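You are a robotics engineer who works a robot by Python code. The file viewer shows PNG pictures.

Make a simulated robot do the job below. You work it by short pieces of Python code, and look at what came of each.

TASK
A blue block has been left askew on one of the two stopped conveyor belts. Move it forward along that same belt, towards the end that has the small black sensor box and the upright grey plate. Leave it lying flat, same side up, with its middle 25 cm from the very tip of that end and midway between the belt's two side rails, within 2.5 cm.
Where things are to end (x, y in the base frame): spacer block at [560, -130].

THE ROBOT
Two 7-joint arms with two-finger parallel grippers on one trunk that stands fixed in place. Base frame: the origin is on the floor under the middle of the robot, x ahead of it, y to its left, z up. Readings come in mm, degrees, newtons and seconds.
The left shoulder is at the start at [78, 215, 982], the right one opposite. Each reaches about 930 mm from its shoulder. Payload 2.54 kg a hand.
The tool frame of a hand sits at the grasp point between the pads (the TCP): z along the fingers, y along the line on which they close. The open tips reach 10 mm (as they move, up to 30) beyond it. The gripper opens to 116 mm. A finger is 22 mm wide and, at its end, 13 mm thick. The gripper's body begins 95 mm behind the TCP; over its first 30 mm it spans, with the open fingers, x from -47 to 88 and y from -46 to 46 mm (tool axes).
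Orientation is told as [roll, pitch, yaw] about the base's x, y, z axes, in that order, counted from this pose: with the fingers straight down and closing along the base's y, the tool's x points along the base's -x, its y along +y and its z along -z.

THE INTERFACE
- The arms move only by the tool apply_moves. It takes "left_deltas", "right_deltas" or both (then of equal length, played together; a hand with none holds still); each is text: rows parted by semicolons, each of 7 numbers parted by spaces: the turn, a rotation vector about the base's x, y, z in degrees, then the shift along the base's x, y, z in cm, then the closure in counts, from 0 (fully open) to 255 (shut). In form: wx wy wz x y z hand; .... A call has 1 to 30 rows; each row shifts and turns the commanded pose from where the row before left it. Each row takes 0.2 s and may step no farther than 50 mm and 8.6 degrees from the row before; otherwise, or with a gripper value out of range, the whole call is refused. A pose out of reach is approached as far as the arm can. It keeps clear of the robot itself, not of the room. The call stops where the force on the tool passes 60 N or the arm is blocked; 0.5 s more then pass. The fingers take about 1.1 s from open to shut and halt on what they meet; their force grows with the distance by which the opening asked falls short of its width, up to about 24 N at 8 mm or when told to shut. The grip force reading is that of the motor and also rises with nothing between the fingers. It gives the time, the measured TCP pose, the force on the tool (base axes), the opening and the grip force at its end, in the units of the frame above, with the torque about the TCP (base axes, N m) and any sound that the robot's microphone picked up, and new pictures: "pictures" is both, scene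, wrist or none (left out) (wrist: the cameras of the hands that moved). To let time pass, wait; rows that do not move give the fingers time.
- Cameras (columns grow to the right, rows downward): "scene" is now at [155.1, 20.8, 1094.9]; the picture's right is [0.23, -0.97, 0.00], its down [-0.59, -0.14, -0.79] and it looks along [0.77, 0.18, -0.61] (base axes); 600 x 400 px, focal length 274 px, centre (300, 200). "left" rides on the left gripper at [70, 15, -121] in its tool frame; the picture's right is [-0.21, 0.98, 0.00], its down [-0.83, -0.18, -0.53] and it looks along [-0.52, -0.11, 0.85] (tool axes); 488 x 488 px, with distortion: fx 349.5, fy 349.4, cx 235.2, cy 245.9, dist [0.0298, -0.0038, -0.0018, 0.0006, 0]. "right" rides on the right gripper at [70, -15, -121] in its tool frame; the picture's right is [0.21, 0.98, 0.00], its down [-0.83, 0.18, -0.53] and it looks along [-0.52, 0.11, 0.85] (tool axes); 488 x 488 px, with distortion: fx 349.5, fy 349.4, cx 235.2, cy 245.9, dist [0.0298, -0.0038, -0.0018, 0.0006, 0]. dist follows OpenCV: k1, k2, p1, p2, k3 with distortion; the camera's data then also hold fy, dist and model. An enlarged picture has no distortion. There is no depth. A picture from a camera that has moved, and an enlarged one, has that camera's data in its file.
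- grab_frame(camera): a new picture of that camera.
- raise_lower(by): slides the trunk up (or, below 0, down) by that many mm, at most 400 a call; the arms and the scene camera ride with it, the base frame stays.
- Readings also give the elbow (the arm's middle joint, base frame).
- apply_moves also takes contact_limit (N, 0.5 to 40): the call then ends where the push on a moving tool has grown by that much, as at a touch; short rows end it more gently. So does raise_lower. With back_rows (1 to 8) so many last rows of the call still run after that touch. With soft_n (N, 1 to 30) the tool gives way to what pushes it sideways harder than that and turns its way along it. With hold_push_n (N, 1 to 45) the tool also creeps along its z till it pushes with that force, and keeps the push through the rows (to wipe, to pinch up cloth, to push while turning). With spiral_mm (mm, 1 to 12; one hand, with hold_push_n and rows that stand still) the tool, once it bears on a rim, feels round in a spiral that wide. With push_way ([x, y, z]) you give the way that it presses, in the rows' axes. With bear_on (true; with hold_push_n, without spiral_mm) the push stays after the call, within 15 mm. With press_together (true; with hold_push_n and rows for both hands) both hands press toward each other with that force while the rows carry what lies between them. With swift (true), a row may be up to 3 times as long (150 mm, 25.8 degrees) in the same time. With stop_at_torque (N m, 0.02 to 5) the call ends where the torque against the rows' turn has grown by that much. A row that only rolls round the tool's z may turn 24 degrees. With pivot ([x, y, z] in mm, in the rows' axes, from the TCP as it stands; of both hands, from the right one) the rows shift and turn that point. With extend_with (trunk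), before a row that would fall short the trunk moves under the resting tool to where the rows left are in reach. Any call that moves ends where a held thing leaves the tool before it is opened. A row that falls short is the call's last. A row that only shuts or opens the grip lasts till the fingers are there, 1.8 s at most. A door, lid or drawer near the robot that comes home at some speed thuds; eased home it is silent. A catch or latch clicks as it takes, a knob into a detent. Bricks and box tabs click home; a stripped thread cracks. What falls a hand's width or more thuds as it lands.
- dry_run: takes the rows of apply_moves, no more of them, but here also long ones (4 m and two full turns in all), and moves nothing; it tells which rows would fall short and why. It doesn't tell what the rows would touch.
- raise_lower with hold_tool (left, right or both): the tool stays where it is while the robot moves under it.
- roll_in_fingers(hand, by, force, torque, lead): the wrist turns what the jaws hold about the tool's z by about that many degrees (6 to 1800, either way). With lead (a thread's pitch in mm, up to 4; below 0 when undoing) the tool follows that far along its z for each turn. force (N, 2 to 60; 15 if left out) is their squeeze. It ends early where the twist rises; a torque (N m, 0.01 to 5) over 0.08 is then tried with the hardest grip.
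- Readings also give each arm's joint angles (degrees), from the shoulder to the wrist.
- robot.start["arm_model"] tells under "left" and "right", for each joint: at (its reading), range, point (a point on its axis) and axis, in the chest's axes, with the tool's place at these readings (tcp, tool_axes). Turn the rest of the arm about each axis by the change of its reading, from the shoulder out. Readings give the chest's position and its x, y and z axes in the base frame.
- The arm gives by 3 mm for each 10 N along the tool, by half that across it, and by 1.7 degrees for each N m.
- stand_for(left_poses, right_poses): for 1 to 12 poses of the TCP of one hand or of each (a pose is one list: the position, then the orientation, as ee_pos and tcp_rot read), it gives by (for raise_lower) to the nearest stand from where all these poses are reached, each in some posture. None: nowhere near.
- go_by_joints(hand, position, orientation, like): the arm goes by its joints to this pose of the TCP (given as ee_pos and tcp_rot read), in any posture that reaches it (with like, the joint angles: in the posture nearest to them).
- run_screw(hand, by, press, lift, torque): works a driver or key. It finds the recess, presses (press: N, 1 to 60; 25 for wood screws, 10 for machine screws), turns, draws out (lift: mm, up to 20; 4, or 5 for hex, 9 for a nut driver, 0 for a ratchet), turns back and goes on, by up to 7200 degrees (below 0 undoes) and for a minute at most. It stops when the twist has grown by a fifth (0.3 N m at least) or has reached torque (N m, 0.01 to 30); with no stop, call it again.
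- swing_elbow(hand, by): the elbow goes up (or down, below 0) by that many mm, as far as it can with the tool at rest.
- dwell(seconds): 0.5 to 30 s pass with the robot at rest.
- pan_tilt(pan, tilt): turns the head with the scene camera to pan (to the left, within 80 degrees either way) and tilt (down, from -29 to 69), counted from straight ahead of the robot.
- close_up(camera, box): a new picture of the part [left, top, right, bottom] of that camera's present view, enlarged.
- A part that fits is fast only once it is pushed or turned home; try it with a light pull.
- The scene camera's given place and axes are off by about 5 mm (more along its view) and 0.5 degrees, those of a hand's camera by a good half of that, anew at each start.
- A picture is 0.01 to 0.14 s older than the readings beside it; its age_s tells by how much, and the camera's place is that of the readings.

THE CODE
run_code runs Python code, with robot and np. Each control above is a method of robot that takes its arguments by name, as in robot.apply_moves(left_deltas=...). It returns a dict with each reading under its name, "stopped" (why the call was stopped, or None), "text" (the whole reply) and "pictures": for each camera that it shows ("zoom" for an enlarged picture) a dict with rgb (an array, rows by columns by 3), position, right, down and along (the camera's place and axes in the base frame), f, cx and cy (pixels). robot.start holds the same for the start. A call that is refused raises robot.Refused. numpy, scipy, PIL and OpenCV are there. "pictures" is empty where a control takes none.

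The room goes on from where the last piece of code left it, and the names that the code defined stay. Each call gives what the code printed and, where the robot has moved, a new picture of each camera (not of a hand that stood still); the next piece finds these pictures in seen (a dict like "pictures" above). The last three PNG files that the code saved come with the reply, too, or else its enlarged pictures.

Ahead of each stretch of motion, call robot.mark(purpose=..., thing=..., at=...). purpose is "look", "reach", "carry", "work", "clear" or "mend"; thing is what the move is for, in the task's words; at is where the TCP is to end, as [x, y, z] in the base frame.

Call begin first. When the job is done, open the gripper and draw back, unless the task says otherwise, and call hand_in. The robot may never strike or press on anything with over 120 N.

Request:
begin()

```text
The code runs in /workdir/runs/start0.
time: 0.0
left_ee_pos: [420.4, 366.1, 1112.5]
left_tcp_rot: [0.1, -0.1, 0.0]
left_ft_force: [0.0, 0.0, -0.9]
left_ft_torque: [0.02, -0.02, -0.03]
left_gripper_width: 116.0
left_gripper_force: 0.0
left_joint angles: [-4.4, 133.8, 29.5, 88.4, 135.8, -107.7, 19.7]
left_elbow: [113.6, 464.6, 1228.7]
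right_ee_pos: [330.7, -28.5, 1193.1]
right_tcp_rot: [0.2, -0.1, 0.0]
right_ft_force: [0.4, 0.4, 0.2]
right_ft_torque: [-0.01, -0.01, 0.0]
right_gripper_width: 116.0
right_gripper_force: 0.1
right_joint angles: [148.6, 20.4, -87.4, 82.2, -34.2, 115.2, -103.3]
right_elbow: [250.2, -316.0, 1268.7]
trunk travel left (down, up): [-218.0, 71.0]
chest position: [48.9, -0.7, 982.0]
chest axes: [[1.0, -0.0002, 0.0], [0.0002, 1.0, 0.0], [0.0, 0.0, 1.0]]
head pan, tilt: [13.4, 37.4]
at 0 s; pictures: scene, right, left
```

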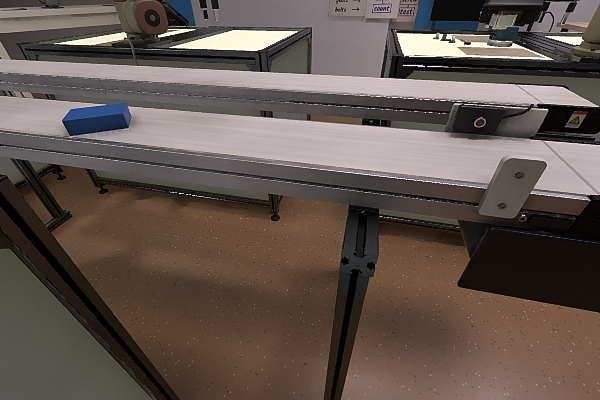

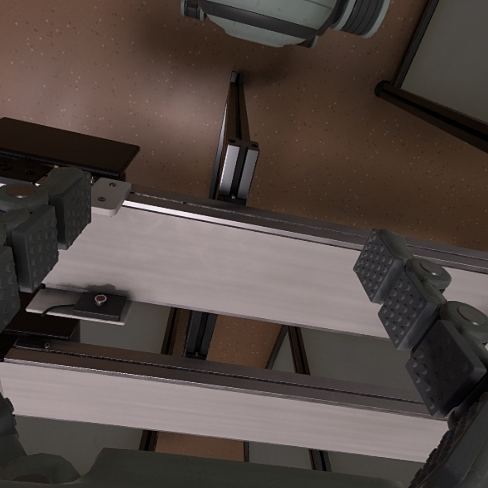

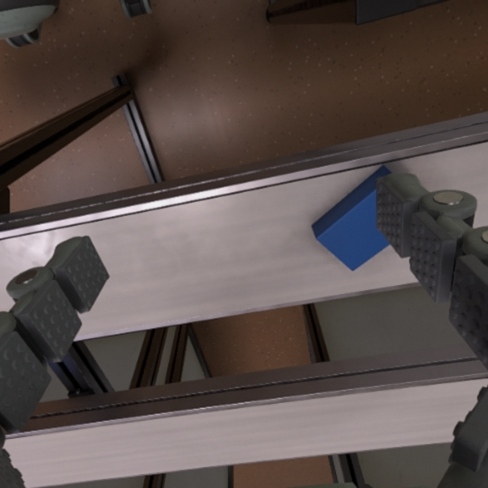

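```python
import numpy as np, cv2
from PIL import Image
S=robot.start
print(S.keys())
for k,p in S['pictures'].items():
    print(k,{a:b for a,b in p.items() if a!='rgb'})
print(S['arm_model'])
P0=S['pictures']
z1=robot.close_up(camera='scene',box=[40,80,160,160])['pictures']['zoom']
z2=robot.close_up(camera='scene',box=[420,80,600,240])['pictures']['zoom']
z3=robot.close_up(camera='left',box=[280,130,440,290])['pictures']['zoom']
for z in (z1,z2,z3): print({a:b for a,b in z.items() if a!='rgb'}, z['rgb'].shape)
```

```text
dict_keys(['stopped', 'text', 'time', 'left_ee_pos', 'left_tcp_rot', 'left_ft_force', 'left_ft_torque', 'left_gripper_width', 'left_gripper_force', 'left_joint angles', 'left_elbow', 'right_ee_pos', 'right_tcp_rot', 'right_ft_force', 'right_ft_torque', 'right_gripper_width', 'right_gripper_force', 'right_joint angles', 'right_elbow', 'trunk travel left (down, up)', 'chest position', 'chest axes', 'head pan, tilt', 'pictures', 'arm_model'])
scene {'position': array([ 155.1,   20.8, 1094.9]), 'right': array([ 0.2318, -0.9728,  0.    ]), 'down': array([-0.5902, -0.1406, -0.7949]), 'along': array([ 0.7733,  0.1842, -0.6067]), 'f': 273.9, 'cx': 300.0, 'cy': 200.0, 'age_s': 0.046}
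right {'position': array([ 262.5,  -43. , 1314.2]), 'right': array([-2.133e-01,  9.770e-01, -5.000e-04]), 'down': array([0.8251, 0.1804, 0.5354]), 'along': array([ 0.5232,  0.1138, -0.8446]), 'f': 349.5, 'cx': 235.2, 'cy': 245.9, 'fy': 349.4, 'dist': array([ 0.0298, -0.0038, -0.0018,  0.0006,  0.    ]), 'model': 'radial', 'age_s': 0.029}
left {'position': array([ 349.1,  381.4, 1233. ]), 'right': array([2.149e-01, 9.767e-01, 5.000e-04]), 'down': array([ 0.825 , -0.1818,  0.5351]), 'along': array([ 0.5227, -0.1145, -0.8448]), 'f': 349.5, 'cx': 235.2, 'cy': 245.9, 'fy': 349.4, 'dist': array([ 0.0298, -0.0038, -0.0018,  0.0006,  0.    ]), 'model': 'radial', 'age_s': 0.037}
{'left': {'at': [-4.43, 133.83, 29.45, 88.43, 135.77, -107.72, 19.74], 'range': [[-66.0, 170.0], [-23.0, 147.0], [-147.0, 147.0], [2.0, 144.0], [-164.0, 164.0], [-115.0, 115.0], [-172.0, 172.0]], 'point': [[30.0, 150.6, 0.0], [30.0, 215.0, 0.0], [35.6, 290.7, 72.5], [66.6, 460.7, 247.4], [164.8, 440.4, 294.2], [372.1, 366.3, 364.8], [372.1, 366.2, 309.8]], 'axis': [[0.0, -1.0, 0.0], [0.997, 0.0, -0.0773], [-0.0535, -0.7214, -0.6905], [0.4417, 0.603, -0.6642], [-0.8967, 0.3207, -0.3052], [-0.3367, -0.9416, -0.0001], [-0.0009, 0.0002, 1.0]], 'slides': [False, False, False, False, False, False, False], 'tcp': [372.3, 366.2, 129.8], 'tool_axes': [[-1.0, -0.001, -0.0009], [-0.001, 1.0, -0.0002], [0.0009, -0.0002, -1.0]]}, 'right': {'at': [148.58, 20.41, -87.4, 82.2, -34.17, 115.16, -103.3], 'range': [[-66.0, 170.0], [-23.0, 147.0], [-147.0, 147.0], [2.0, 144.0], [-164.0, 164.0], [-115.0, 115.0], [-172.0, 172.0]], 'point': [[30.0, -150.6, 0.0], [30.0, -215.0, 0.0], [81.3, -251.6, 84.0], [203.9, -318.3, 286.3], [235.8, -232.0, 347.7], [283.9, -28.4, 446.3], [283.9, -28.4, 391.3]], 'axis': [[0.0, -1.0, 0.0], [0.8533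, 0.0, -0.5214], [0.4886, -0.3487, 0.7998], [-0.8607, -0.0425, 0.5073], [0.2078, 0.8803, 0.4264], [-0.9731, 0.2302, -0.0009], [0.0012, 0.0011, -1.0]], 'slides': [False, False, False, False, False, False, False], 'tcp': [284.1, -28.2, 211.3], 'tool_axes': [[-1.0, 0.0002, -0.0012], [0.0002, 1.0, 0.0011], [0.0012, 0.0011, -1.0]]}}
{'position': array([ 155.1,   20.8, 1094.9]), 'right': array([ 0.2318, -0.9728,  0.    ]), 'down': array([-0.5902, -0.1406, -0.7949]), 'along': array([ 0.7733,  0.1842, -0.6067]), 'f': 1369.7, 'cx': 1300.0, 'cy': 600.0, 'age_s': 0.046} (400, 600, 3)
{'position': array([ 155.1,   20.8, 1094.9]), 'right': array([ 0.2318, -0.9728,  0.    ]), 'down': array([-0.5902, -0.1406, -0.7949]), 'along': array([ 0.7733,  0.1842, -0.6067]), 'f': 684.9, 'cx': -150.0, 'cy': 300.0, 'age_s': 0.046} (400, 600, 3)
{'position': array([ 349.1,  381.4, 1233. ]), 'right': array([2.149e-01, 9.767e-01, 5.000e-04]), 'down': array([ 0.825 , -0.1818,  0.5351]), 'along': array([ 0.5227, -0.1145, -0.8448]), 'f': 1069.8, 'cx': -134.5, 'cy': 352.8, 'age_s': 0.037} (488, 488, 3)
at 0 s; pictures: 002_zoom.png, 003_zoom.png, 004_zoom.png
```

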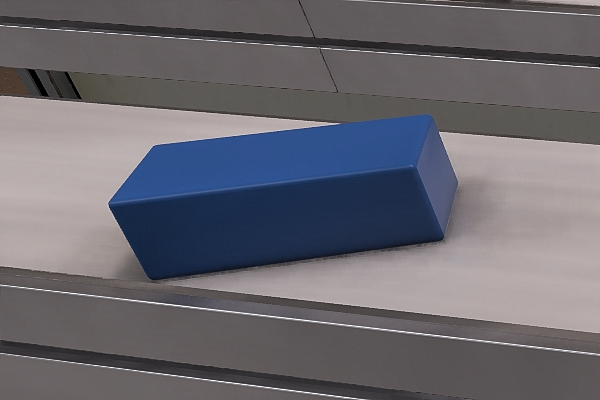

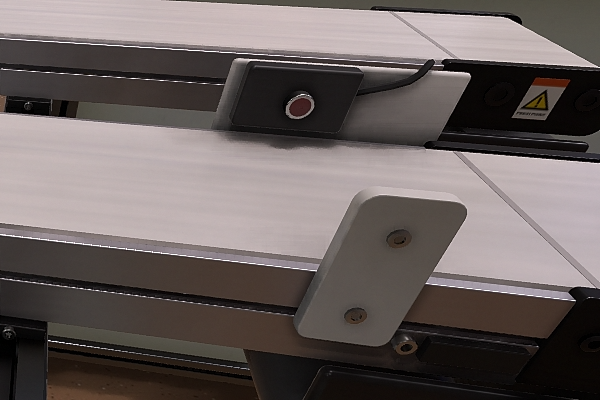

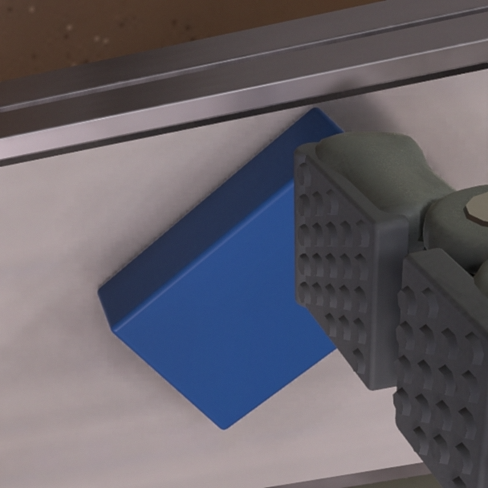

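```python
def ray(p,u,v):
    x=(u-p['cx'])/p['f']; y=(v-p['cy'])/p.get('fy',p['f'])
    if 'dist' in p:
        K=np.array([[p['f'],0,p['cx']],[0,p['fy'],p['cy']],[0,0,1]])
        x,y=cv2.undistortPoints(np.array([[[u,v]]],float),K,np.array(p['dist']))[0,0]
    d=x*p['right']+y*p['down']+p['along']
    return np.array(p['position'],float), d/np.linalg.norm(d)
def tri(*rs):
    A=np.zeros((3,3));b=np.zeros(3)
    for o,d in rs:
        M=np.eye(3)-np.outer(d,d);A+=M;b+=M@o
    X=np.linalg.solve(A,b)
    return X,[np.linalg.norm(np.cross(X-o,d)) for o,d in rs]
def onz(p,u,v,z):
    o,d=ray(p,u,v);return o+d*(z-o[2])/d[2]
def proj(p,X):
    q=np.array(X,float)-p['position'];x=q@p['right']/(q@p['along']);y=q@p['down']/(q@p['along'])
    if 'dist' in p:
        k1,k2,p1,p2,k3=p['dist'];r2=x*x+y*y;c=1+k1*r2+k2*r2*r2
        x,y=x*c+2*p1*x*y+p2*(r2+2*x*x),y*c+p1*(r2+2*y*y)+2*p2*x*y
    return np.array([p['cx']+p['f']*x,p['cy']+p.get('fy',p['f'])*y])
np.set_printoptions(precision=1,suppress=True)
for n,a,b in [('nbr',(444,239),(98,291)),('ntr',(415,167),(114,332)),('ftr',(432,115),(225,430)),('nbl',(151,279),(316,107))]:
    print(n,tri(ray(z1,*a),ray(z3,*b)))
print('sensor',tri(ray(z2,299,105),ray(P0['right'],100,298)))
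print('screw',tri(ray(z2,399,238),ray(P0['right'],113,184)),tri(ray(z2,355,315),ray(P0['right'],102,199)))
print('screw',tri(ray(z2,399,238),ray(P0['right'],102,199)),tri(ray(z2,355,315),ray(P0['right'],113,184)))
robot.mark(purpose='look',thing='end of the belt with the sensor box',at=[560,-130,900])
r=robot.pan_tilt(pan=-28,tilt=33)
print(r['text'])
H1=r['pictures']['scene']
```

```text
nbr (array([542. , 424.4, 902.1]), [np.float64(4.2746960377143), np.float64(4.274696037714309)])
ntr (array([542.8, 424.9, 928.2]), [np.float64(4.6445561657561), np.float64(4.644556165755896)])
ftr (array([591.4, 459.1, 928.4]), [np.float64(4.623405551746939), np.float64(4.623405551746972)])
nbl (array([491.6, 499.5, 900.1]), [np.float64(3.554004511438146), np.float64(3.5540045114381185)])
sensor (array([ 629.5, -160.3,  929.5]), [np.float64(1.5435860432138715), np.float64(1.5435860432139938)])
screw (array([ 441.2, -144.5,  943.7]), [np.float64(0.4764875398601984), np.float64(0.476487539860198)]) (array([ 508.8, -182.9,  857.8]), [np.float64(0.08661509823663521), np.float64(0.08661509823660604)])
screw (array([ 471. , -161.3,  928. ]), [np.float64(0.2159726958196902), np.float64(0.21597269581967474)]) (array([ 470.1, -161. ,  883.7]), [np.float64(0.4033972432104648), np.float64(0.4033972432105571)])
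time: 1.5
left_ee_pos: [420.3, 366.2, 1112.5]
left_tcp_rot: [0.1, 0.0, 0.1]
left_ft_force: [0.1, -0.8, -0.9]
left_ft_torque: [0.02, 0.04, -0.03]
left_gripper_width: 116.0
left_gripper_force: 0.1
left_joint angles: [-4.4, 133.8, 29.5, 88.4, 135.8, -107.7, 19.7]
left_elbow: [113.6, 464.6, 1228.7]
right_ee_pos: [330.7, -28.4, 1193.0]
right_tcp_rot: [0.2, -0.1, 0.0]
right_ft_force: [-0.6, -0.5, 0.0]
right_ft_torque: [0.02, -0.01, 0.02]
right_gripper_width: 116.0
right_gripper_force: 0.0
right_joint angles: [148.6, 20.4, -87.4, 82.2, -34.2, 115.2, -103.3]
right_elbow: [250.2, -316.0, 1268.7]
trunk travel left (down, up): [-218.0, 71.0]
chest position: [48.9, -0.7, 981.9]
chest axes: [[1.0, 0.0, 0.0], [0.0, 1.0, 0.0], [0.0, 0.0, 1.0]]
head pan, tilt: [-28.0, 33.0]
at 1 s; pictures: scene
```

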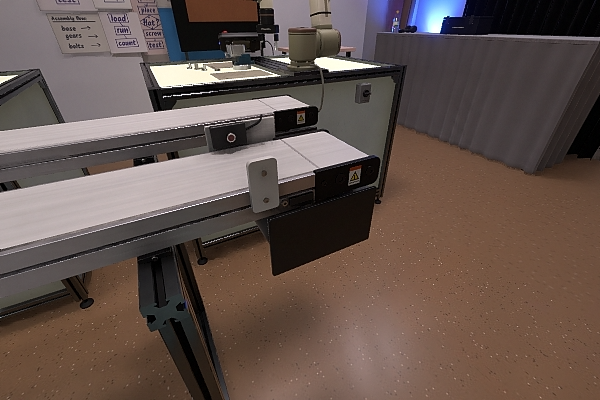

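```python
print({a:b for a,b in H1.items() if a!='rgb'})
z4=robot.close_up(camera='scene',box=[240,110,390,210])['pictures']['zoom']
z5=robot.close_up(camera='right',box=[0,150,220,370])['pictures']['zoom']
z6=robot.close_up(camera='right',box=[180,160,400,380])['pictures']['zoom']
```

```text
{'position': array([ 149.3,  -43.1, 1101.8]), 'right': array([-0.5, -0.9,  0. ]), 'down': array([-0.5,  0.3, -0.8]), 'along': array([ 0.7, -0.4, -0.5]), 'f': 273.9, 'cx': 300.0, 'cy': 200.0, 'age_s': 0.022}
at 1 s; pictures: 007_zoom.png, 008_zoom.png, 009_zoom.png
```

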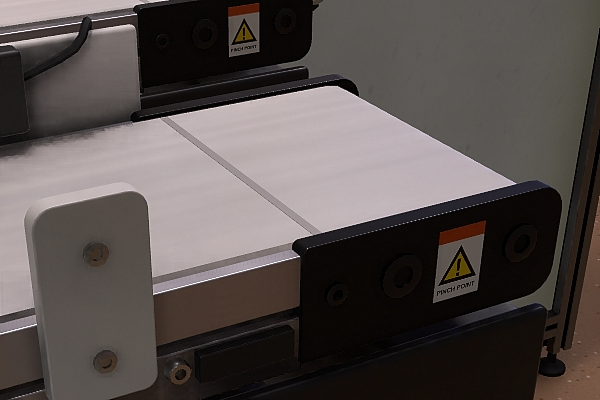

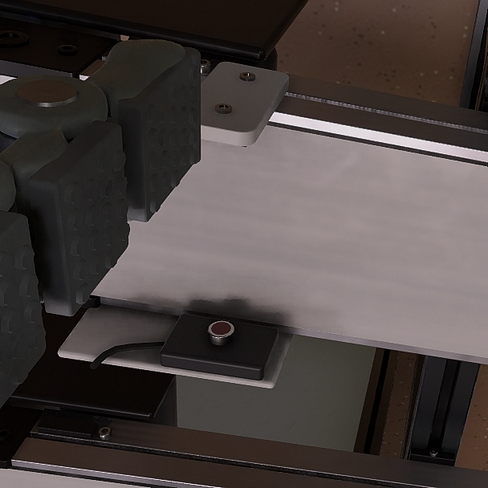

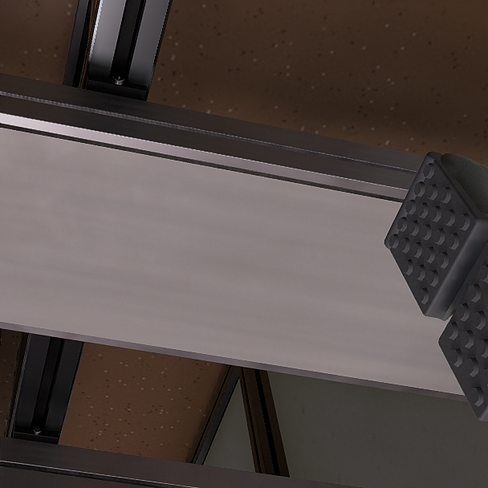

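```python
print('screw up',tri(ray(z2,399,238),ray(z5,223,108),ray(z4,95,254)))
print('screw low',tri(ray(z2,355,315),ray(z5,247,76),ray(z4,105,361)))
print('sensor',tri(ray(z2,299,105),ray(z5,221,329)))
for z in (895,900,905):
    print('z',z)
    print(' near R',onz(z6,0,129,z),onz(z6,400,204,z),onz(z5,270,126,z))
    print(' far R',onz(z6,0,323,z),onz(z6,455,393,z), 'outer',onz(z6,0,329,z),onz(z6,455,398,z))
    print(' near S',onz(z2,0,223,z),onz(z2,320,259,z),onz(z4,155,277,z),onz(z4,290,244,z))
    print(' far S',onz(z2,0,113,z),onz(z2,210,131,z),onz(z4,0,157,z),onz(z4,130,123,z))
    print(' tip',onz(z4,335,86,z),onz(z4,357,95,z),onz(z4,516,183,z),onz(z4,545,185,z), 'seam',onz(z4,165,118,z),onz(z4,317,233,z))
    print(' near L',onz(z3,0,167,z),onz(z3,487,72,z),'far',onz(z3,300,485,z),onz(P0['left'],100,335,z))
    print(' near S1',onz(z1,0,266,z),onz(z1,599,331,z),'far',onz(z1,0,96,z),onz(z1,599,145,z))
```

```text
screw up (array([ 470.9, -160.1,  927.5]), [np.float64(1.0804803328045698), np.float64(2.136927598609143), np.float64(3.1415266587657142)])
screw low (array([ 471. , -160.4,  882.8]), [np.float64(0.7555964477765702), np.float64(2.086074103470073), np.float64(2.795190378696897)])
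sensor (array([ 630.1, -159.9,  929.4]), [np.float64(0.9968834036643855), np.float64(0.996883403664384)])
z 895
 near R [495. -69. 895.] [494.1 190.3 895. ] [ 494.4 -144.8  895. ]
 far R [650.9 -48.6 895. ] [647.1 300.5 895. ] outer [656.6 -47.8 895. ] [652.1 302.9 895. ]
 near S [499.2  15.8 895. ] [ 501.1 -149.   895. ] [ 499.4 -191.2  895. ] [ 499.2 -252.3  895. ]
 far S [660.5  25.7 895. ] [ 661.9 -121.6  895. ] [ 645.4 -174.5  895. ] [ 657.8 -248.2  895. ]
 tip [ 656.7 -373.1  895. ] [ 638.3 -375.9  895. ] [ 503.8 -375.5  895. ] [ 495.8 -385.8  895. ] seam [ 655.9 -267.3  895. ] [ 502.7 -267.5  895. ]
 near L [495.6 395.8 895. ] [497.  553.2 895. ] far [658.2 494.2 895. ] [658.8 125.5 895. ]
 near S1 [492.7 573.6 895. ] [497.  335.6 895. ] far [645.3 758.3 895. ] [651.4 446.  895. ]
z 900
 near R [492.3 -68.7 900. ] [491.4 187.5 900. ] [ 491.6 -143.6  900. ]
 far R [646.2 -48.5 900. ] [642.5 296.4 900. ] outer [651.9 -47.8 900. ] [647.5 298.8 900. ]
 near S [490.6  15.9 900. ] [ 492.4 -144.8  900. ] [ 491.  -187.6  900. ] [ 490.7 -247.2  900. ]
 far S [647.9  25.6 900. ] [ 649.2 -118.   900. ] [ 633.4 -171.4  900. ] [ 645.5 -243.3  900. ]
 tip [ 644.4 -365.1  900. ] [ 626.5 -367.9  900. ] [ 495.2 -367.5  900. ] [ 487.4 -377.6  900. ] seam [ 643.6 -261.9  900. ] [ 494.1 -262.   900. ]
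 near L [493.4 395.6 900. ] [494.8 550.7 900. ] far [653.6 492.5 900. ] [654.2 129.2 900. ]
 near S1 [484.2 559.8 900. ] [488.4 327.8 900. ] far [633.  739.9 900. ] [639.  435.3 900. ]
z 905
 near R [489.5 -68.4 905. ] [488.6 184.7 905. ] [ 488.9 -142.4  905. ]
 far R [641.6 -48.5 905. ] [637.9 292.3 905. ] outer [647.2 -47.7 905. ] [642.8 294.6 905. ]
 near S [482.  16. 905.] [ 483.8 -140.5  905. ] [ 482.5 -184.   905. ] [ 482.3 -242.2  905. ]
 far S [635.2  25.4 905. ] [ 636.5 -114.5  905. ] [ 621.4 -168.2  905. ] [ 633.2 -238.3  905. ]
 tip [ 632.2 -357.2  905. ] [ 614.7 -359.8  905. ] [ 486.6 -359.5  905. ] [ 479.  -369.3  905. ] seam [ 631.4 -256.5  905. ] [ 485.6 -256.6  905. ]
 near L [491.3 395.3 905. ] [492.6 548.1 905. ] far [649.1 490.8 905. ] [649.6 133.  905. ]
 near S1 [475.8 546.  905. ] [479.9 319.9 905. ] far [620.8 721.4 905. ] [626.6 424.7 905. ]
at 1 s; pictures: none, as the robot has not moved
```

```python
from scipy.optimize import least_squares
from scipy.spatial.transform import Rotation as Rot
def corner(q,s):
    cx,cy,zb,yaw,L,W,H=q[:7];c,sn=np.cos(np.radians(yaw)),np.sin(np.radians(yaw))
    a,b=s[0]*W/2,s[1]*L/2
    return np.array([cx+c*a-sn*b,cy+sn*a+c*b,zb+s[2]*H])
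def pert(p,e):
    R=Rot.from_rotvec(np.radians(e[3:])).as_matrix();q=dict(p)
    q['position']=p['position']+e[:3]
    for k in('right','down','along'):q[k]=R@p[k]
    return q
obsS=[((-1,1,1),(108,204)),((-1,-1,1),(415,167)),((1,-1,1),(433,114)),((1,1,1),(154,145)),((-1,1,0),(150,281)),((-1,-1,0),(444,240)),((1,-1,0),(459,182))]
obsL=[((-1,-1,0),(97,291)),((-1,-1,1),(113,332)),((1,-1,1),(225,431)),((-1,1,0),(316,106))]
def res(q):
    r=[]
    for p,ob,e,s in((z1,obsS,q[7:13],1),(z3,obsL,q[13:19],.55)):
        pp=pert(p,e)
        for c,uv in ob:r+=list((proj(pp,corner(q,c))-uv)/1.5)
        r+=list(e[:3]/(4*s))+list(e[3:]/(.4*s))
    r.append((q[2]-900)/2)
    return r
f=least_squares(res,np.r_[541,479,900,34,90,60,30,np.zeros(12)])
print(f.x[:7],f.x[7:],f.cost)
B=f.x[:7]
def fmt(rows): return '; '.join(' '.join(f'{v:.4f}' for v in r[:6])+f' {int(round(r[6]))}' for r in rows)
cur=np.array(r['left_ee_pos'])
rows=[[0,0,B[3],*((np.array([B[0],B[1],1010])-cur)/10),0],[0,0,0,0,0,-8.4,0],[0,0,0,0,0,6,255],[0,0,-B[3]/2,(565-B[0])/20,(-130-B[1])/20,0,255],[0,0,-B[3]/2,(565-B[0])/20,(-130-B[1])/20,0,255],[0,0,0,0,0,-6,255],[0,0,0,0,0,12,0]]
print(robot.dry_run(left_deltas=fmt(rows))['text'])
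```

```text
[544.  478.9 901.1  34.8  90.9  61.   26.9] [ 0.7 -5.3  2.5  0.2  0.1 -0.3 -0.2  1.6 -2.1  0.1  0.   0. ] 4.428357525589705
left hand would fall short: row 5, 6, 7 (row 5: joint 1, 2 at its end (1 is at the shoulder); short by 269.0 mm and 16.0 degrees; another posture of the arm reaches the last pose; with extend_with the robot looks for a place from which the rows are in reach)
at 1 s; pictures: scene
```

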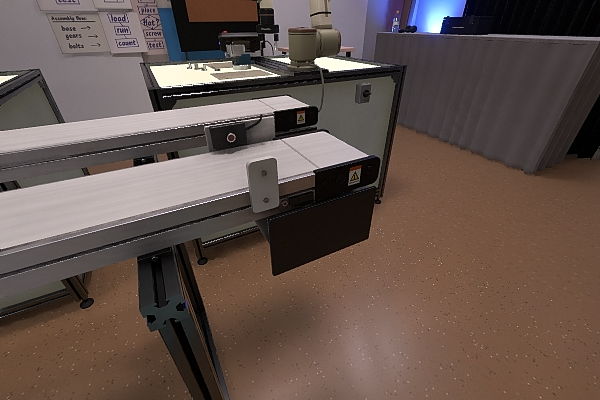

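```python
AM=S['arm_model']; CH=np.array(S['chest position'])
def fk(h,q,ch=None):
    m=AM[h];R=np.eye(3);t=np.zeros(3);pts=[]
    for i in range(7):
        p=np.array(m['point'][i]);a=np.array(m['axis'][i]);a=a/np.linalg.norm(a)
        pts.append(R@p+t)
        Ri=Rot.from_rotvec(a*np.radians(q[i]-m['at'][i])).as_matrix()
        t=t+R@(p-Ri@p);R=R@Ri
    c=CH if ch is None else ch
    return R@np.array(m['tcp'])+t+c, R@np.array(m['tool_axes']).T, np.array(pts)+c
R0=np.diag([-1.,1,-1])
def Rt(rpy): return Rot.from_euler('xyz',rpy,degrees=True).as_matrix()@R0
def ik(h,X,rpy,q0,w=0.01,ch=None):
    rg=np.array(AM[h]['range']);Rd=Rt(rpy)
    def e(q):
        p,R,_=fk(h,q,ch)
        return np.r_[p-X,np.degrees(Rot.from_matrix(R@Rd.T).as_rotvec())*4,w*(q-q0)]
    f=least_squares(e,np.clip(q0,rg[:,0]+1.1,rg[:,1]-1.1),bounds=(rg[:,0]+1,rg[:,1]-1),max_nfev=60)
    return f.x,np.linalg.norm(f.fun[:6])
print(fk('left',S['left_joint angles'])[::2]);print(fk('right',S['right_joint angles'])[::2])
rng=np.random.default_rng(0);rg=np.array(AM['left']['range'])
for X,rpy in(([565,-130,926],[0,0,0]),([544,479,926],[0,0,35])):
    print(X);sol=[]
    for i in range(50):
        q,e=ik('left',np.array(X),rpy,rng.uniform(rg[:,0],rg[:,1]),w=0.001)
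        if e<1: sol.append(q)
    for q in sorted(sol,key=lambda q:q[0]):print(q,fk('left',q)[2][3])
print(robot.stand_for(left_poses=[[544,479,926,0,0,35],[565,-130,926,0,0,0]])['text'])
print(robot.stand_for(right_poses=[[544,479,926,0,0,35],[565,-130,926,0,0,0]])['text'])
```

```text
(array([ 421.2,  365.3, 1112.2]), array([[  78.9,  149.9,  982. ],
       [  78.9,  214.3,  982. ],
       [  84.5,  290. , 1054.5],
       [ 115.4,  460.1, 1229.3],
       [ 213.5,  439.8, 1276.3],
       [ 420.7,  365.7, 1347.2],
       [ 420.7,  365.6, 1292.2]]))
(array([ 333. ,  -29. , 1193.4]), array([[  78.9, -151.3,  982. ],
       [  78.9, -215.7,  982. ],
       [ 130.2, -252.3, 1066. ],
       [ 252.7, -318.9, 1268.4],
       [ 284.6, -232.6, 1329.8],
       [ 332.6,  -29. , 1428.4],
       [ 332.7,  -29.1, 1373.4]]))
[565, -130, 926]
[  95.8   -8.2  -64.5   58.3   81.6 -114.    66. ] [ 420.2  146.8 1025.4]
[  95.8   -8.2  -64.5   58.3   81.6 -114.    66. ] [ 420.2  146.8 1025.4]
[  99.    -6.9  -70.2   58.3   87.9 -110.5   66.4] [ 418.9  153.9 1042.4]
[ 103.6   -5.6  -78.5   58.3   96.5 -105.6   66.2] [ 414.7  160.9 1067.3]
[ 104.    -5.5  -79.1   58.4  -82.8  105.2 -113.9] [ 414.3  161.4 1069.4]
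[ 106.    -5.2  -82.6   58.3  100.7 -103.2   65.8] [ 411.6  163.1 1079.8]
[ 106.    -5.2  -82.7   58.3  100.8 -103.1   65.8] [ 411.6  163.1 1080.2]
[ 107.2   -5.   -84.8   58.4  -77.1  101.9 -114.5] [ 409.8  163.9 1086.4]
[109.3  -4.9 -88.4  58.3 106.6 -99.8  65. ] [ 406.2  164.5 1097.3]
[109.6  -4.9 -88.9  58.3 107.1 -99.6  64.9] [ 405.8  164.5 1098.6]
[ 109.9   -4.9  -89.5   58.4  -72.3   99.3 -115.2] [ 405.1  164.6 1100.4]
[110.6  -4.9 -90.7  58.3 108.9 -98.6  64.5] [ 403.8  164.6 1103.9]
[ 111.    -4.9  -91.3   58.4  -70.5   98.2 -115.6] [ 403.1  164.6 1105.7]
[ 111.1   -4.9  -91.5   58.4  -70.3   98.1 -115.6] [ 402.9  164.6 1106.3]
[ 119.8   -6.3 -106.8   58.3  125.4  -90.1   60.2] [ 381.9  156.9 1148.8]
[ 124.9   -8.3 -116.    58.4  -44.6   85.8 -123.4] [ 365.9  146.2 1171.5]
[544, 479, 926]
[ -35.9  121.7   38.6   77.2  -65.    93.8 -137.4] [ 205.8  505.5 1130.4]
[ -33.8  123.3   34.2   77.2  -62.6   91.9 -138.3] [ 204.7  500.7 1140.4]
[-32.7 124.3  31.8  77.2 118.9 -90.9  41.1] [ 204.2  497.6 1146.1]
[-30.3 126.8  26.2  77.2 122.5 -88.4  39.6] [ 203.5  489.4 1160. ]
[-29.5 127.7  24.3  77.2 123.8 -87.5  39. ] [ 203.5  486.2 1165. ]
[ -25.4  137.4    8.2   77.2  -42.6   79.6 -147.8] [ 208.   449.  1208.2]
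[-24.8 142.8   0.9  77.2 145.1 -76.1  27.8] [ 214.   425.8 1226.8]
[  95.4   -6.9   67.2   77.2  -90.2 -114.   -36.5] [ 426.3  190.8 1022.6]
[  95.4   -6.9   67.2   77.2  -90.2 -114.   -36.5] [ 426.3  190.8 1022.6]
[  95.4   -6.9   67.2   77.2  -90.2 -114.   -36.5] [ 426.3  190.8 1022.6]
[ 95.4  -6.9  67.2  77.2  89.8 114.  143.6] [ 426.3  190.8 1022.6]
[ 95.4  -6.9  67.2  77.2  89.8 114.  143.6] [ 426.3  190.8 1022.6]
[ 97.   -7.5  69.5  77.2  87.7 112.3 143.6] [ 425.   187.3 1031.3]
[ 102.1   -9.    77.    77.2  -98.8 -106.9  -35.9] [ 419.   178.9 1059.3]
[ 103.1   65.6  -78.6   77.2   90.2 -114.    47.2] [ 236.2  525.  1022.6]
[ 103.1   65.6  -78.6   77.2   90.2 -114.    47.2] [ 236.2  525.  1022.6]
[ 103.1   65.6  -78.6   77.2   90.2 -114.    47.2] [ 236.2  525.  1022.6]
[ 103.1   65.6  -78.6   77.2   90.2 -114.    47.2] [ 236.2  525.  1022.6]
[ 103.1   65.6  -78.6   77.2   90.2 -114.    47.2] [ 236.2  525.  1022.6]
[ 103.1   65.6  -78.6   77.2  -89.8  114.  -132.8] [ 236.1  525.  1022.7]
[ 103.1   65.6  -78.6   77.2  -89.8  114.  -132.8] [ 236.1  525.  1022.7]
[105.9  -9.7  82.6  77.2  76.6 103.  144.9] [ 413.3  175.1 1079.8]
[ 106.3   -9.7   83.2   77.2 -103.9 -102.6  -35. ] [ 412.6  174.8 1082.1]
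[ 110.4   65.9  -89.    77.2  -86.1  110.9 -132.9] [ 229.7  525.8 1038.3]
[ 110.4   65.9  -89.    77.2  -86.   110.9 -132.9] [ 229.7  525.8 1038.3]
[ 113.3   -9.9   93.2   77.2 -112.2  -95.9  -32.8] [ 399.2  173.6 1118.6]
[ 113.5   65.9  -93.6   77.2   95.5 -109.6   46.9] [ 227.1  525.7 1045.2]
[ 114.8   65.9  -95.3   77.2  -83.8  109.1 -133.1] [ 226.1  525.6 1047.8]
[ 124.5   -7.7  109.5   77.2 -126.4  -85.7  -27.1] [ 370.7  186.  1174.3]
[ 129.1   64.1 -116.4   77.2  -76.2  102.7 -134.2] [ 215.5  521.5 1081.5]
[ 130.5   -5.1  118.5   77.2 -135.1  -80.7  -22.7] [ 351.6  200.9 1202. ]
[ 131.    63.7 -119.4   77.2  104.9 -101.8   45.5] [ 214.2  520.3 1086.6]
[ 135.2   -2.1  125.9   77.2 -143.   -77.   -18.3] [ 334.3  217.6 1222.2]
[ 140.1   60.5 -134.1   77.2  -68.7   96.6 -136.2] [ 208.1  512.  1114.7]
[ 140.5   60.3 -134.9   77.2  -68.3   96.3 -136.3] [ 207.9  511.4 1116.2]
[142.6   4.6 138.6  77.2  21.9  71.9 171. ] [ 302.3  255.7 1249. ]
by: 0.0
by: None
at 1 s; pictures: scene
```

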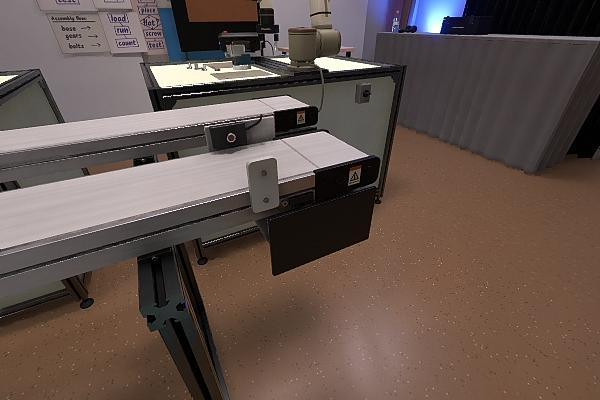

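```python
q0=np.array(r['left_joint angles'])
for zh in (990,1010,1040):
  for seed in ([115,66,-96,77,97,-109,47],[130,64,-118,77,104,-102,45],[142,60,-135,77,111,-96,44]):
    qh,e=ik('left',np.array([544,479,zh]),[0,0,34.8],np.array(seed,float))
    path=[fk('left',q0+(qh-q0)*s) for s in np.linspace(0,1,9)]
    print(zh,qh,round(e,2),'elbow',path[-1][2][3])
    print('   ',' '.join(str(np.round(p[0]).astype(int)) for p in path))
```

```text
990 [ 124.1   61.  -100.4   70.1   99.  -114.    44.4] 0.0 elbow [ 235.7  510.9 1083.9]
    [ 421  365 1112] [ 384  467 1105] [ 357  538 1062] [ 356  572 1001] [383 572 945] [428 548 912] [477 516 908] [518 489 934] [544 479 990]
990 [ 133.9   59.4 -116.3   70.1  105.9 -108.9   43.1] 0.0 elbow [ 224.6  506.4 1109.9]
    [ 421  365 1112] [ 383  470 1101] [ 357  540 1052] [360 568 986] [393 559 929] [442 527 898] [490 493 898] [526 473 929] [544 479 990]
990 [ 143.5   55.8 -133.4   70.1  114.2 -102.8   40.9] 0.0 elbow [ 214.2  495.7 1141.4]
    [ 421  365 1112] [ 382  473 1096] [ 359  540 1038] [370 558 966] [410 537 909] [461 496 881] [506 461 886] [537 451 922] [544 479 990]
1010 [ 129.4   58.8 -106.3   67.4  101.8 -114.    43. ] 0.0 elbow [ 235.4  503.8 1103. ]
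    [ 421  365 1112] [ 383  470 1105] [ 356  541 1059] [357 572 996] [388 568 941] [436 541 911] [485 507 913] [524 483 946] [ 544  479 1010]
1010 [ 134.9   57.7 -115.9   67.4  106.2 -110.9   42.2] 0.0 elbow [ 228.4  500.4 1118.7]
    [ 421  365 1112] [ 382  472 1103] [ 356  542 1053] [361 569 987] [395 560 931] [445 528 903] [493 493 907] [529 473 943] [ 544  479 1010]
1010 [ 144.    54.2 -132.9   67.4  114.9 -104.9   39.8] 0.0 elbow [ 217.2  489.5 1149.4]
    [ 421  365 1112] [ 381  474 1097] [ 358  541 1039] [370 559 968] [411 538 911] [464 497 887] [509 461 895] [539 452 936] [ 544  479 1010]
1040 [ 136.    54.9 -114.7   62.7  106.3 -114.    40.4] 0.0 elbow [ 235.2  490.1 1131.6]
    [ 421  365 1112] [ 381  474 1104] [ 355  545 1055] [361 573 989] [398 563 934] [449 530 910] [499 495 920] [533 474 963] [ 544  479 1040]
1040 [ 136.3   54.8 -115.4   62.7  106.6 -113.8   40.4] 0.0 elbow [ 234.7  489.8 1132.8]
    [ 421  365 1112] [ 381  474 1104] [ 355  545 1054] [361 572 988] [398 562 933] [450 529 909] [499 493 919] [534 474 963] [ 544  479 1040]
1040 [ 144.6   51.4 -132.1   62.7  115.7 -108.    38. ] 0.0 elbow [ 222.8  478.8 1161.6]
    [ 421  365 1112] [ 381  476 1098] [ 358  544 1040] [371 562 969] [414 540 914] [468 498 893] [515 462 908] [543 453 956] [ 544  479 1040]
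at 1 s; pictures: none, as the robot has not moved
```

```python
robot.mark(purpose='look',thing='blue block and the free space beside it',at=[420,366,1112])
r=robot.pan_tilt(pan=48,tilt=22)
H2=r['pictures']['scene']
uv=proj(H2,[544,479,915]);print(uv)
z7=robot.close_up(camera='scene',box=[int(uv[0]-51),int(uv[1]-34),int(uv[0]+51),int(uv[1]+34)])['pictures']['zoom']
```

```text
[314.4 188. ]
at 3 s; pictures: scene, 016_zoom.png
```

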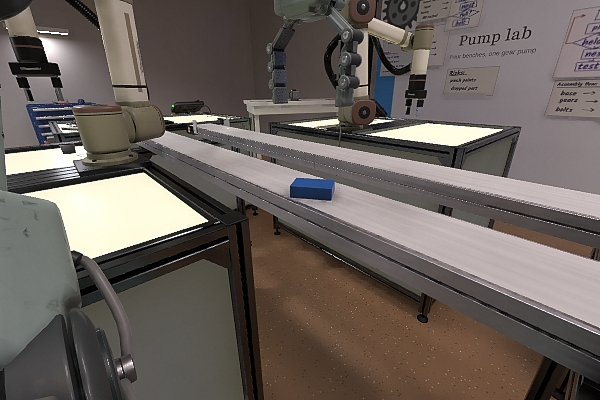

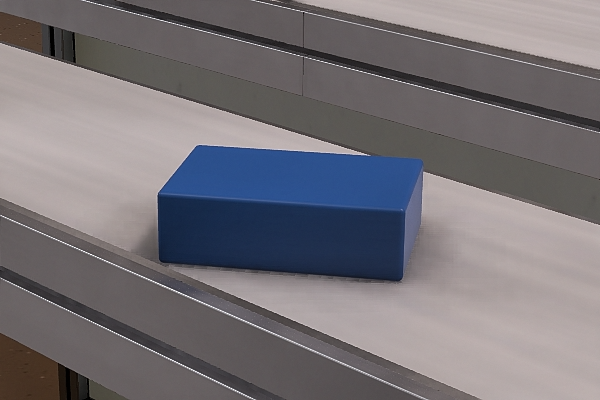

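```python
print('bench foot',onz(P0['left'],128,92,60),onz(P0['right'],381,90,60),tri(ray(P0['left'],128,92),ray(P0['right'],381,90)))
print('bench top',tri(ray(H2,245,215),ray(P0['scene'],2,176)))
for z in (860,880,900): print(z,onz(H2,245,215,z),'its robot',onz(H2,105,162,z))
def low(p):
    X,R,pts=p
    c=[X+R@np.array(v) for v in([11,70,10],[-11,70,10],[11,-70,10],[-11,-70,10],[88,46,-95],[88,-46,-95],[-47,46,-95],[-47,-46,-95])]
    return min(v[2] for v in c)
for X,rpy in (([544,479,1070],[0,0,34.8]),([544,479,1100],[0,0,34.8]),([500,450,1100],[0,0,34.8]),([520,465,1100],[0,-10,34.8]),([520,465,1120],[0,-15,34.8]),([544,479,1080],[0,-15,34.8]),([544,479,1080],[0,-25,34.8]),([544,479,1110],[0,-25,34.8])):
  for seed in ([110,60,-80,77,90,-109,47],[142,50,-125,77,111,-100,44]):
    qh,e=ik('left',np.array(X),rpy,np.array(seed,float))
    path=[fk('left',q0+(qh-q0)*s) for s in np.linspace(0,1,9)]
    print(X,rpy,qh,round(e,2),'lowest',round(min(low(p) for p in path)))
    print('   ',' '.join(str(np.round(p[0]).astype(int)) for p in path))
```

```text
bench foot [455.4  20.   60. ] [346.4 464.   60. ] (array([351.4, 213.1, 688.2]), [np.float64(46.9449602182098), np.float64(46.94496021820996)])
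bench top (array([378.6, 507.2, 888.4]), [np.float64(2.2279415938532106), np.float64(2.2279415938531137)])
860 [412.5 564.3 860. ] its robot [ 267.6 1341.8  860. ]
880 [390.9 526.4 880. ] its robot [ 257.2 1244.   880. ]
900 [369.4 488.4 900. ] its robot [ 246.8 1146.3  900. ]
[544, 479, 1070] [0, 0, 34.8] [ 141.3   50.1 -123.    57.2  111.3 -114.    37. ] 0.01 lowest 858
    [ 421  365 1112] [ 380  478 1102] [ 356  549 1048] [367 572 979] [410 555 925] [465 517 906] [513 481 924] [544 465 979] [ 544  479 1070]
[544, 479, 1070] [0, 0, 34.8] [ 142.8   49.5 -126.3   57.2  113.3 -112.9   36.5] 0.0 lowest 854
    [ 421  365 1112] [ 380  478 1101] [ 356  548 1045] [369 570 975] [413 550 921] [468 510 903] [516 474 922] [545 461 977] [ 544  479 1070]
[544, 479, 1100] [0, 0, 34.8] [ 145.3   44.5 -132.2   50.5  117.7 -114.    32.5] 0.01 lowest 847
    [ 421  365 1112] [ 380  482 1099] [ 358  552 1039] [375 570 965] [424 545 912] [482 501 898] [529 465 925] [555 456 991] [ 544  479 1100]
[544, 479, 1100] [0, 0, 34.8] [ 145.3   44.4 -132.2   50.5  117.7 -114.    32.5] 0.0 lowest 847
    [ 421  365 1112] [ 380  482 1099] [ 358  552 1039] [375 570 965] [424 545 912] [482 501 898] [529 465 925] [555 456 991] [ 544  479 1100]
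[500, 450, 1100] [0, 0, 34.8] [ 154.2   50.2 -133.9   66.9  119.7 -114.    42.5] 0.01 lowest 882
    [ 421  365 1112] [ 374  473 1101] [ 349  535 1046] [364 547 981] [408 519 938] [459 474 931] [498 436 958] [ 515  426 1014] [ 500  450 1100]
[500, 450, 1100] [0, 0, 34.8] [ 154.2   50.2 -133.9   66.9  119.7 -114.    42.5] 0.0 lowest 882
    [ 421  365 1112] [ 374  473 1101] [ 349  535 1046] [364 547 981] [408 519 938] [459 474 931] [498 436 958] [ 515  426 1014] [ 500  450 1100]
[520, 465, 1100] [0, -10, 34.8] [ 146.2   56.3 -115.3   71.6  103.3 -114.    45.4] 0.0 lowest 901
    [ 421  365 1112] [ 377  471 1107] [ 350  539 1062] [ 357  563 1002] [396 550 957] [448 516 945] [494 480 967] [ 521  460 1019] [ 520  465 1100]
[520, 465, 1100] [0, -10, 34.8] [ 152.1   54.3 -125.7   71.6  108.3 -110.1   44.2] 0.0 lowest 892
    [ 421  365 1112] [ 377  473 1104] [ 351  538 1054] [364 557 991] [407 537 947] [460 498 937] [504 461 962] [ 528  447 1017] [ 520  465 1100]
[520, 465, 1120] [0, -15, 34.8] [ 146.7   56.7 -111.8   73.5   99.2 -114.    46.1] 0.0 lowest 914
    [ 421  365 1112] [ 377  471 1109] [ 350  539 1066] [ 357  565 1008] [396 554 966] [448 521 956] [495 486 980] [ 522  464 1037] [ 520  465 1120]
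[520, 465, 1120] [0, -15, 34.8] [ 154.6   54.3 -125.3   73.5  105.6 -108.9   44.9] 0.0 lowest 902
    [ 421  365 1112] [ 377  473 1105] [ 352  539 1056] [365 557 995] [410 537 953] [465 497 947] [509 461 975] [ 531  447 1034] [ 520  465 1120]
[544, 479, 1080] [0, -15, 34.8] [ 133.5   59.8  -98.5   74.    91.1 -114.    45.4] 0.0 lowest 909
    [ 421  365 1112] [ 382  469 1110] [ 355  540 1070] [ 357  574 1014] [389 573 967] [439 549 947] [490 517 960] [ 528  490 1005] [ 544  479 1080]
[544, 479, 1080] [0, -15, 34.8] [ 150.7   55.9 -126.5   74.   104.  -103.9   44. ] 0.0 lowest 881
    [ 421  365 1112] [ 380  474 1103] [ 356  541 1052] [369 562 987] [414 544 940] [470 506 925] [517 470 946] [546 458 998] [ 544  479 1080]
[544, 479, 1080] [0, -25, 34.8] [ 123.3   64.4  -82.1   85.    79.7 -114.    48.5] 0.0 lowest 934
    [ 421  365 1112] [ 385  462 1111] [ 358  532 1078] [ 355  569 1030] [380 578 987] [424 563 965] [474 535 973] [ 518  505 1013] [ 544  479 1080]
[544, 479, 1080] [0, -25, 34.8] [ 154.1   60.8 -125.9   85.    95.8  -99.2   49.1] 0.0 lowest 895
    [ 421  365 1112] [ 380  472 1103] [ 355  539 1055] [367 561 993] [410 546 947] [465 510 934] [513 475 954] [ 543  461 1004] [ 544  479 1080]
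[544, 479, 1110] [0, -25, 34.8] [ 131.1   61.5  -89.1   80.1   82.2 -114.    46.7] 0.0 lowest 933
    [ 421  365 1112] [ 383  466 1112] [ 356  537 1077] [ 356  574 1027] [386 578 984] [435 559 967] [487 529 983] [ 527  499 1032] [ 544  479 1110]
[544, 479, 1110] [0, -25, 34.8] [ 155.1   57.6 -125.6   80.1   97.5 -100.9   46.8] 0.0 lowest 901
    [ 421  365 1112] [ 380  473 1105] [ 356  541 1056] [370 563 994] [416 545 951] [473 508 942] [522 472 968] [ 549  459 1025] [ 544  479 1110]
at 3 s; pictures: none, as the robot has not moved
```

```python
ch2=CH+[0,0,65]
for X,rpy in (([544,479,1020],[0,0,34.8]),([510,460,1020],[0,0,34.8]),([500,450,1030],[0,-10,34.8]),([520,465,1020],[0,-10,34.8]),([520,465,1030],[0,-15,34.8]),([520,465,1040],[0,-20,34.8])):
  for seed in ([90,66,-60,77,80,-114,47],[120,60,-95,77,100,-105,44]):
    qh,e=ik('left',np.array(X),rpy,np.array(seed,float),ch=ch2)
    path=[fk('left',q0+(qh-q0)*s,ch2) for s in np.linspace(0,1,9)]
    print(X,rpy,qh,round(e,2),'lowest',round(min(low(p) for p in path)),'elbow min',round(min(p[2][3][2] for p in path)))
    print('   ',' '.join(str(np.round(p[0]).astype(int)) for p in path))
obsS2=[((-1,1,1),(157,193)),((-1,-1,1),(405,210)),((1,-1,1),(423,159)),((1,1,1),(197,144)),((-1,1,0),(159,263)),((-1,-1,0),(402,282)),((1,-1,0),(421,224))]
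def res2(q):
    r=res(q);e=q[19:25];pp=pert(z7,e)
    for c,uv in obsS2:r+=list((proj(pp,corner(q,c))-uv)/1.5)
    return r+list(e[:3]/4)+list(e[3:]/.4)
f=least_squares(res2,np.r_[B,np.zeros(18)]);print(f.x[:7],f.x[7:],f.cost);B=f.x[:7]
```

```text
[544, 479, 1020] [0, 0, 34.8] [ 113.4   64.   -89.    74.3   94.2 -114.    46.1] 0.0 lowest 932 elbow min 1050
    [ 421  365 1177] [ 388  463 1169] [ 361  533 1130] [ 357  570 1072] [ 378  576 1016] [417 558 977] [465 528 964] [509 499 978] [ 544  479 1020]
[544, 479, 1020] [0, 0, 34.8] [ 119.6   63.8  -98.2   74.3   97.7 -111.2   45.8] 0.0 lowest 925 elbow min 1053
    [ 421  365 1177] [ 386  465 1168] [ 360  535 1125] [ 357  569 1065] [ 381  571 1007] [423 550 969] [470 519 958] [513 491 975] [ 544  479 1020]
[510, 460, 1020] [0, 0, 34.8] [ 117.7   68.6  -92.7   84.4   98.2 -114.    52.1] 0.0 lowest 944 elbow min 1054
    [ 421  365 1177] [ 384  457 1168] [ 355  521 1130] [ 347  554 1075] [ 365  556 1023] [400 537 987] [441 508 974] [480 479 986] [ 510  460 1020]
[510, 460, 1020] [0, 0, 34.8] [ 121.1   68.5  -97.2   84.4   99.5 -112.8   51.9] 0.0 lowest 941 elbow min 1055
    [ 421  365 1177] [ 383  458 1168] [ 354  523 1128] [ 347  554 1072] [ 366  555 1019] [402 534 983] [444 504 971] [482 475 984] [ 510  460 1020]
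[500, 450, 1030] [0, -10, 34.8] [ 110.1   72.5  -79.    96.    90.6 -114.    57.3] 0.0 lowest 969 elbow min 1055
    [ 421  365 1177] [ 385  450 1168] [ 357  509 1134] [ 347  542 1087] [ 359  549 1040] [ 389  535 1006] [428 508 992] [ 467  478 1001] [ 500  450 1030]
[500, 450, 1030] [0, -10, 34.8] [ 123.3   72.7  -95.3   96.    94.1 -109.9   57.1] 0.0 lowest 957 elbow min 1056
    [ 421  365 1177] [ 382  454 1167] [ 352  516 1130] [ 344  546 1077] [ 361  547 1027] [395 528 994] [435 498 984] [472 469 997] [ 500  450 1030]
[520, 465, 1020] [0, -10, 34.8] [ 102.4   70.8  -71.8   91.6   86.3 -114.    53.6] 0.0 lowest 963 elbow min 1051
    [ 421  365 1177] [ 389  451 1168] [ 363  513 1135] [ 355  550 1088] [ 367  561 1040] [ 397  551 1003] [438 526 986] [482 496 992] [ 520  465 1020]
[520, 465, 1020] [0, -10, 34.8] [ 121.8   71.4  -96.5   91.6   92.5 -107.5   53.7] 0.0 lowest 946 elbow min 1056
    [ 421  365 1177] [ 385  458 1167] [ 356  522 1128] [ 350  555 1073] [ 369  558 1021] [405 539 985] [449 510 973] [489 482 985] [ 520  465 1020]
[520, 465, 1030] [0, -15, 34.8] [  98.9   71.5  -65.9   95.5   82.4 -114.    54.5] 0.0 lowest 975 elbow min 1052
    [ 421  365 1177] [ 390  448 1168] [ 365  510 1136] [ 357  546 1092] [ 368  559 1047] [ 397  551 1012] [437 529 996] [ 480  498 1002] [ 520  465 1030]
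[520, 465, 1030] [0, -15, 34.8] [ 122.8   72.7  -95.7   95.5   89.3 -106.4   55.1] 0.0 lowest 954 elbow min 1056
    [ 421  365 1177] [ 384  457 1167] [ 356  521 1129] [ 349  554 1076] [ 368  558 1025] [404 540 990] [448 512 980] [489 483 994] [ 520  465 1030]
[520, 465, 1040] [0, -20, 34.8] [  95.    72.1  -59.8   99.1   78.4 -114.    55.1] 0.0 lowest 985 elbow min 1050
    [ 421  365 1177] [ 391  446 1168] [ 367  506 1138] [ 359  543 1096] [ 369  557 1053] [ 397  551 1020] [ 436  531 1005] [ 480  500 1012] [ 520  465 1040]
[520, 465, 1040] [0, -20, 34.8] [ 123.7   74.   -94.8   99.1   86.  -105.3   56.3] 0.0 lowest 962 elbow min 1056
    [ 421  365 1177] [ 384  456 1167] [ 356  520 1130] [ 349  553 1078] [ 367  558 1028] [403 541 996] [447 513 987] [ 489  485 1002] [ 520  465 1040]
[543.6 479.2 901.   34.8  90.8  61.1  27.1] [ 0.5 -5.   2.3  0.2  0.1 -0.3 -0.5  1.8 -2.2  0.1  0.1  0.   1.3 -1.
  0.8  0.2  0.2 -0.2] 5.787641175331202
at 3 s; pictures: none, as the robot has not moved
```

```python
Xh=[505,452,1025];rh=[0,-10,34.8]
qh,e=ik('left',np.array(Xh),rh,np.array([113,72,-83,95,90,-112,56.]),ch=ch2)
path=[fk('left',q0+(qh-q0)*s,ch2) for s in np.linspace(0,1,21)]
print(qh,e,min(low(p) for p in path),min(p[0][2] for p in path))
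q=qh;ok=True
for X,rpy in (([544,479,926],[0,0,35]),([544,479,985],[0,0,35]),([560,200,990],[0,0,17]),([565,-130,985],[0,0,0]),([565,-130,926],[0,0,0]),([565,-130,1040],[0,0,0])):
    q,e=ik('left',np.array(X),rpy,q,ch=ch2);print(X,q,round(e,2));ok&=e<1
if ok:
    robot.mark(purpose='reach',thing='blue block',at=[544,479,926])
    r=robot.raise_lower(by=65);print(r['stopped'],r['chest position'],r['left_ee_pos'])
    try:
        r=robot.go_by_joints(hand='left',position=Xh,orientation=rh,like=[float(v) for v in qh]);print(r['text'])
    except robot.Refused as ex: print('refused',ex)
```

```text
[ 112.6   72.5  -83.2   95.4   90.9 -112.2   56.7] 3.7833667216238505e-05 962.0941069352946 986.5346576294013
[544, 479, 926] [ 102.3   69.2  -88.    82.    92.5 -104.    48.1] 0.0
[544, 479, 985] [ 107.7   66.3  -86.2   77.7   92.9 -111.1   47.2] 0.0
[560, 200, 990] [ 106.1   42.8  -84.    90.7  102.5 -106.6   67.4] 0.0
[565, -130, 985] [ 106.3   -4.8  -84.3   59.   101.9 -101.8   65.9] 0.0
[565, -130, 926] [101.4  -3.2 -87.1  63.9  99.3 -97.   68. ] 0.0
[565, -130, 1040] [ 111.1   -7.4  -82.1   51.9  103.9 -106.6   62.8] 0.0
None [47.8, -0.2, 1047.2] [419.8, 366.7, 1175.1]
time: 9.3
left_ee_pos: [505.6, 452.8, 1025.3]
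left_tcp_rot: [-0.1, -10.1, 34.9]
left_ft_force: [0.1, -0.2, 1.0]
left_ft_torque: [0.01, 0.02, 0.05]
left_gripper_width: 116.0
left_gripper_force: 0.1
left_joint angles: [108.5, 72.1, -78.1, 95.3, 89.7, -113.5, 56.8]
left_elbow: [194.8, 541.3, 1088.7]
right_ee_pos: [332.2, -28.3, 1258.8]
right_tcp_rot: [0.1, -0.1, 0.0]
right_ft_force: [-0.1, -0.2, -0.6]
right_ft_torque: [-0.04, -0.01, 0.01]
right_gripper_width: 116.0
right_gripper_force: 0.1
right_joint angles: [148.5, 20.4, -87.3, 82.1, -34.2, 115.3, -103.2]
right_elbow: [250.2, -320.0, 1331.1]
trunk travel left (down, up): [-283.0, 6.0]
chest position: [47.6, -0.2, 1046.9]
chest axes: [[1.0, 0.0, 0.0001], [0.0, 1.0, 0.0], [-0.0001, 0.0, 1.0]]
head pan, tilt: [47.9, 22.0]
at 9 s; pictures: scene, right, left
```

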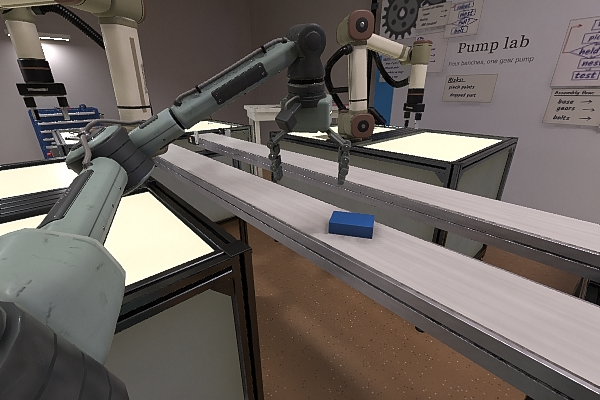

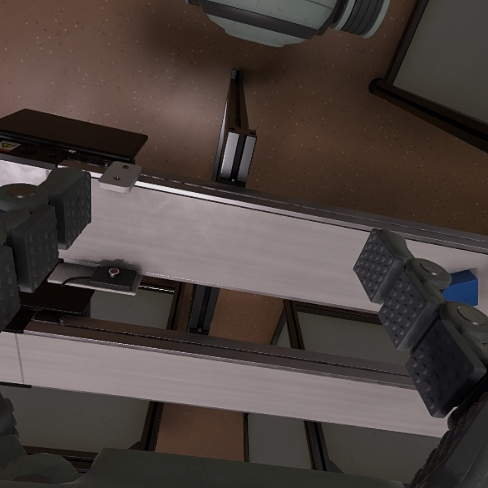

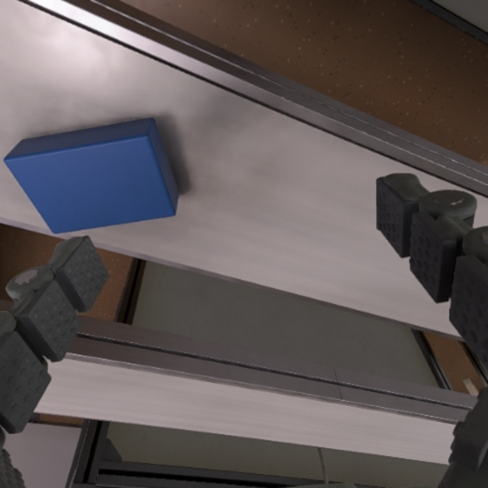

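```python
for k,p in seen.items():
    print(k,p['position'],np.round(p['along'],3).tolist(),'old block centre would be at',proj(p,[B[0],B[1],915]))
print(onz(seen['left'],92,185,928),onz(seen['scene'],352,218,928))
z8=robot.close_up(camera='left',box=[0,80,200,280])['pictures']['zoom']
z9=robot.close_up(camera='scene',box=[300,190,402,258])['pictures']['zoom']
```

```text
scene [ 132.3   71.4 1184.6] [0.622, 0.688, -0.375] old block centre would be at [313.7 214.3]
right [ 262.4  -43.3 1379.9] [0.523, 0.116, -0.845] old block centre would be at [501.3 291.6]
left [ 421.6  413.3 1133.7] [0.607, 0.284, -0.742] old block centre would be at [243.  185.2]
[573.4 380.9 928. ] [571.5 390.7 928. ]
at 9 s; pictures: 021_zoom.png, 022_zoom.png
```

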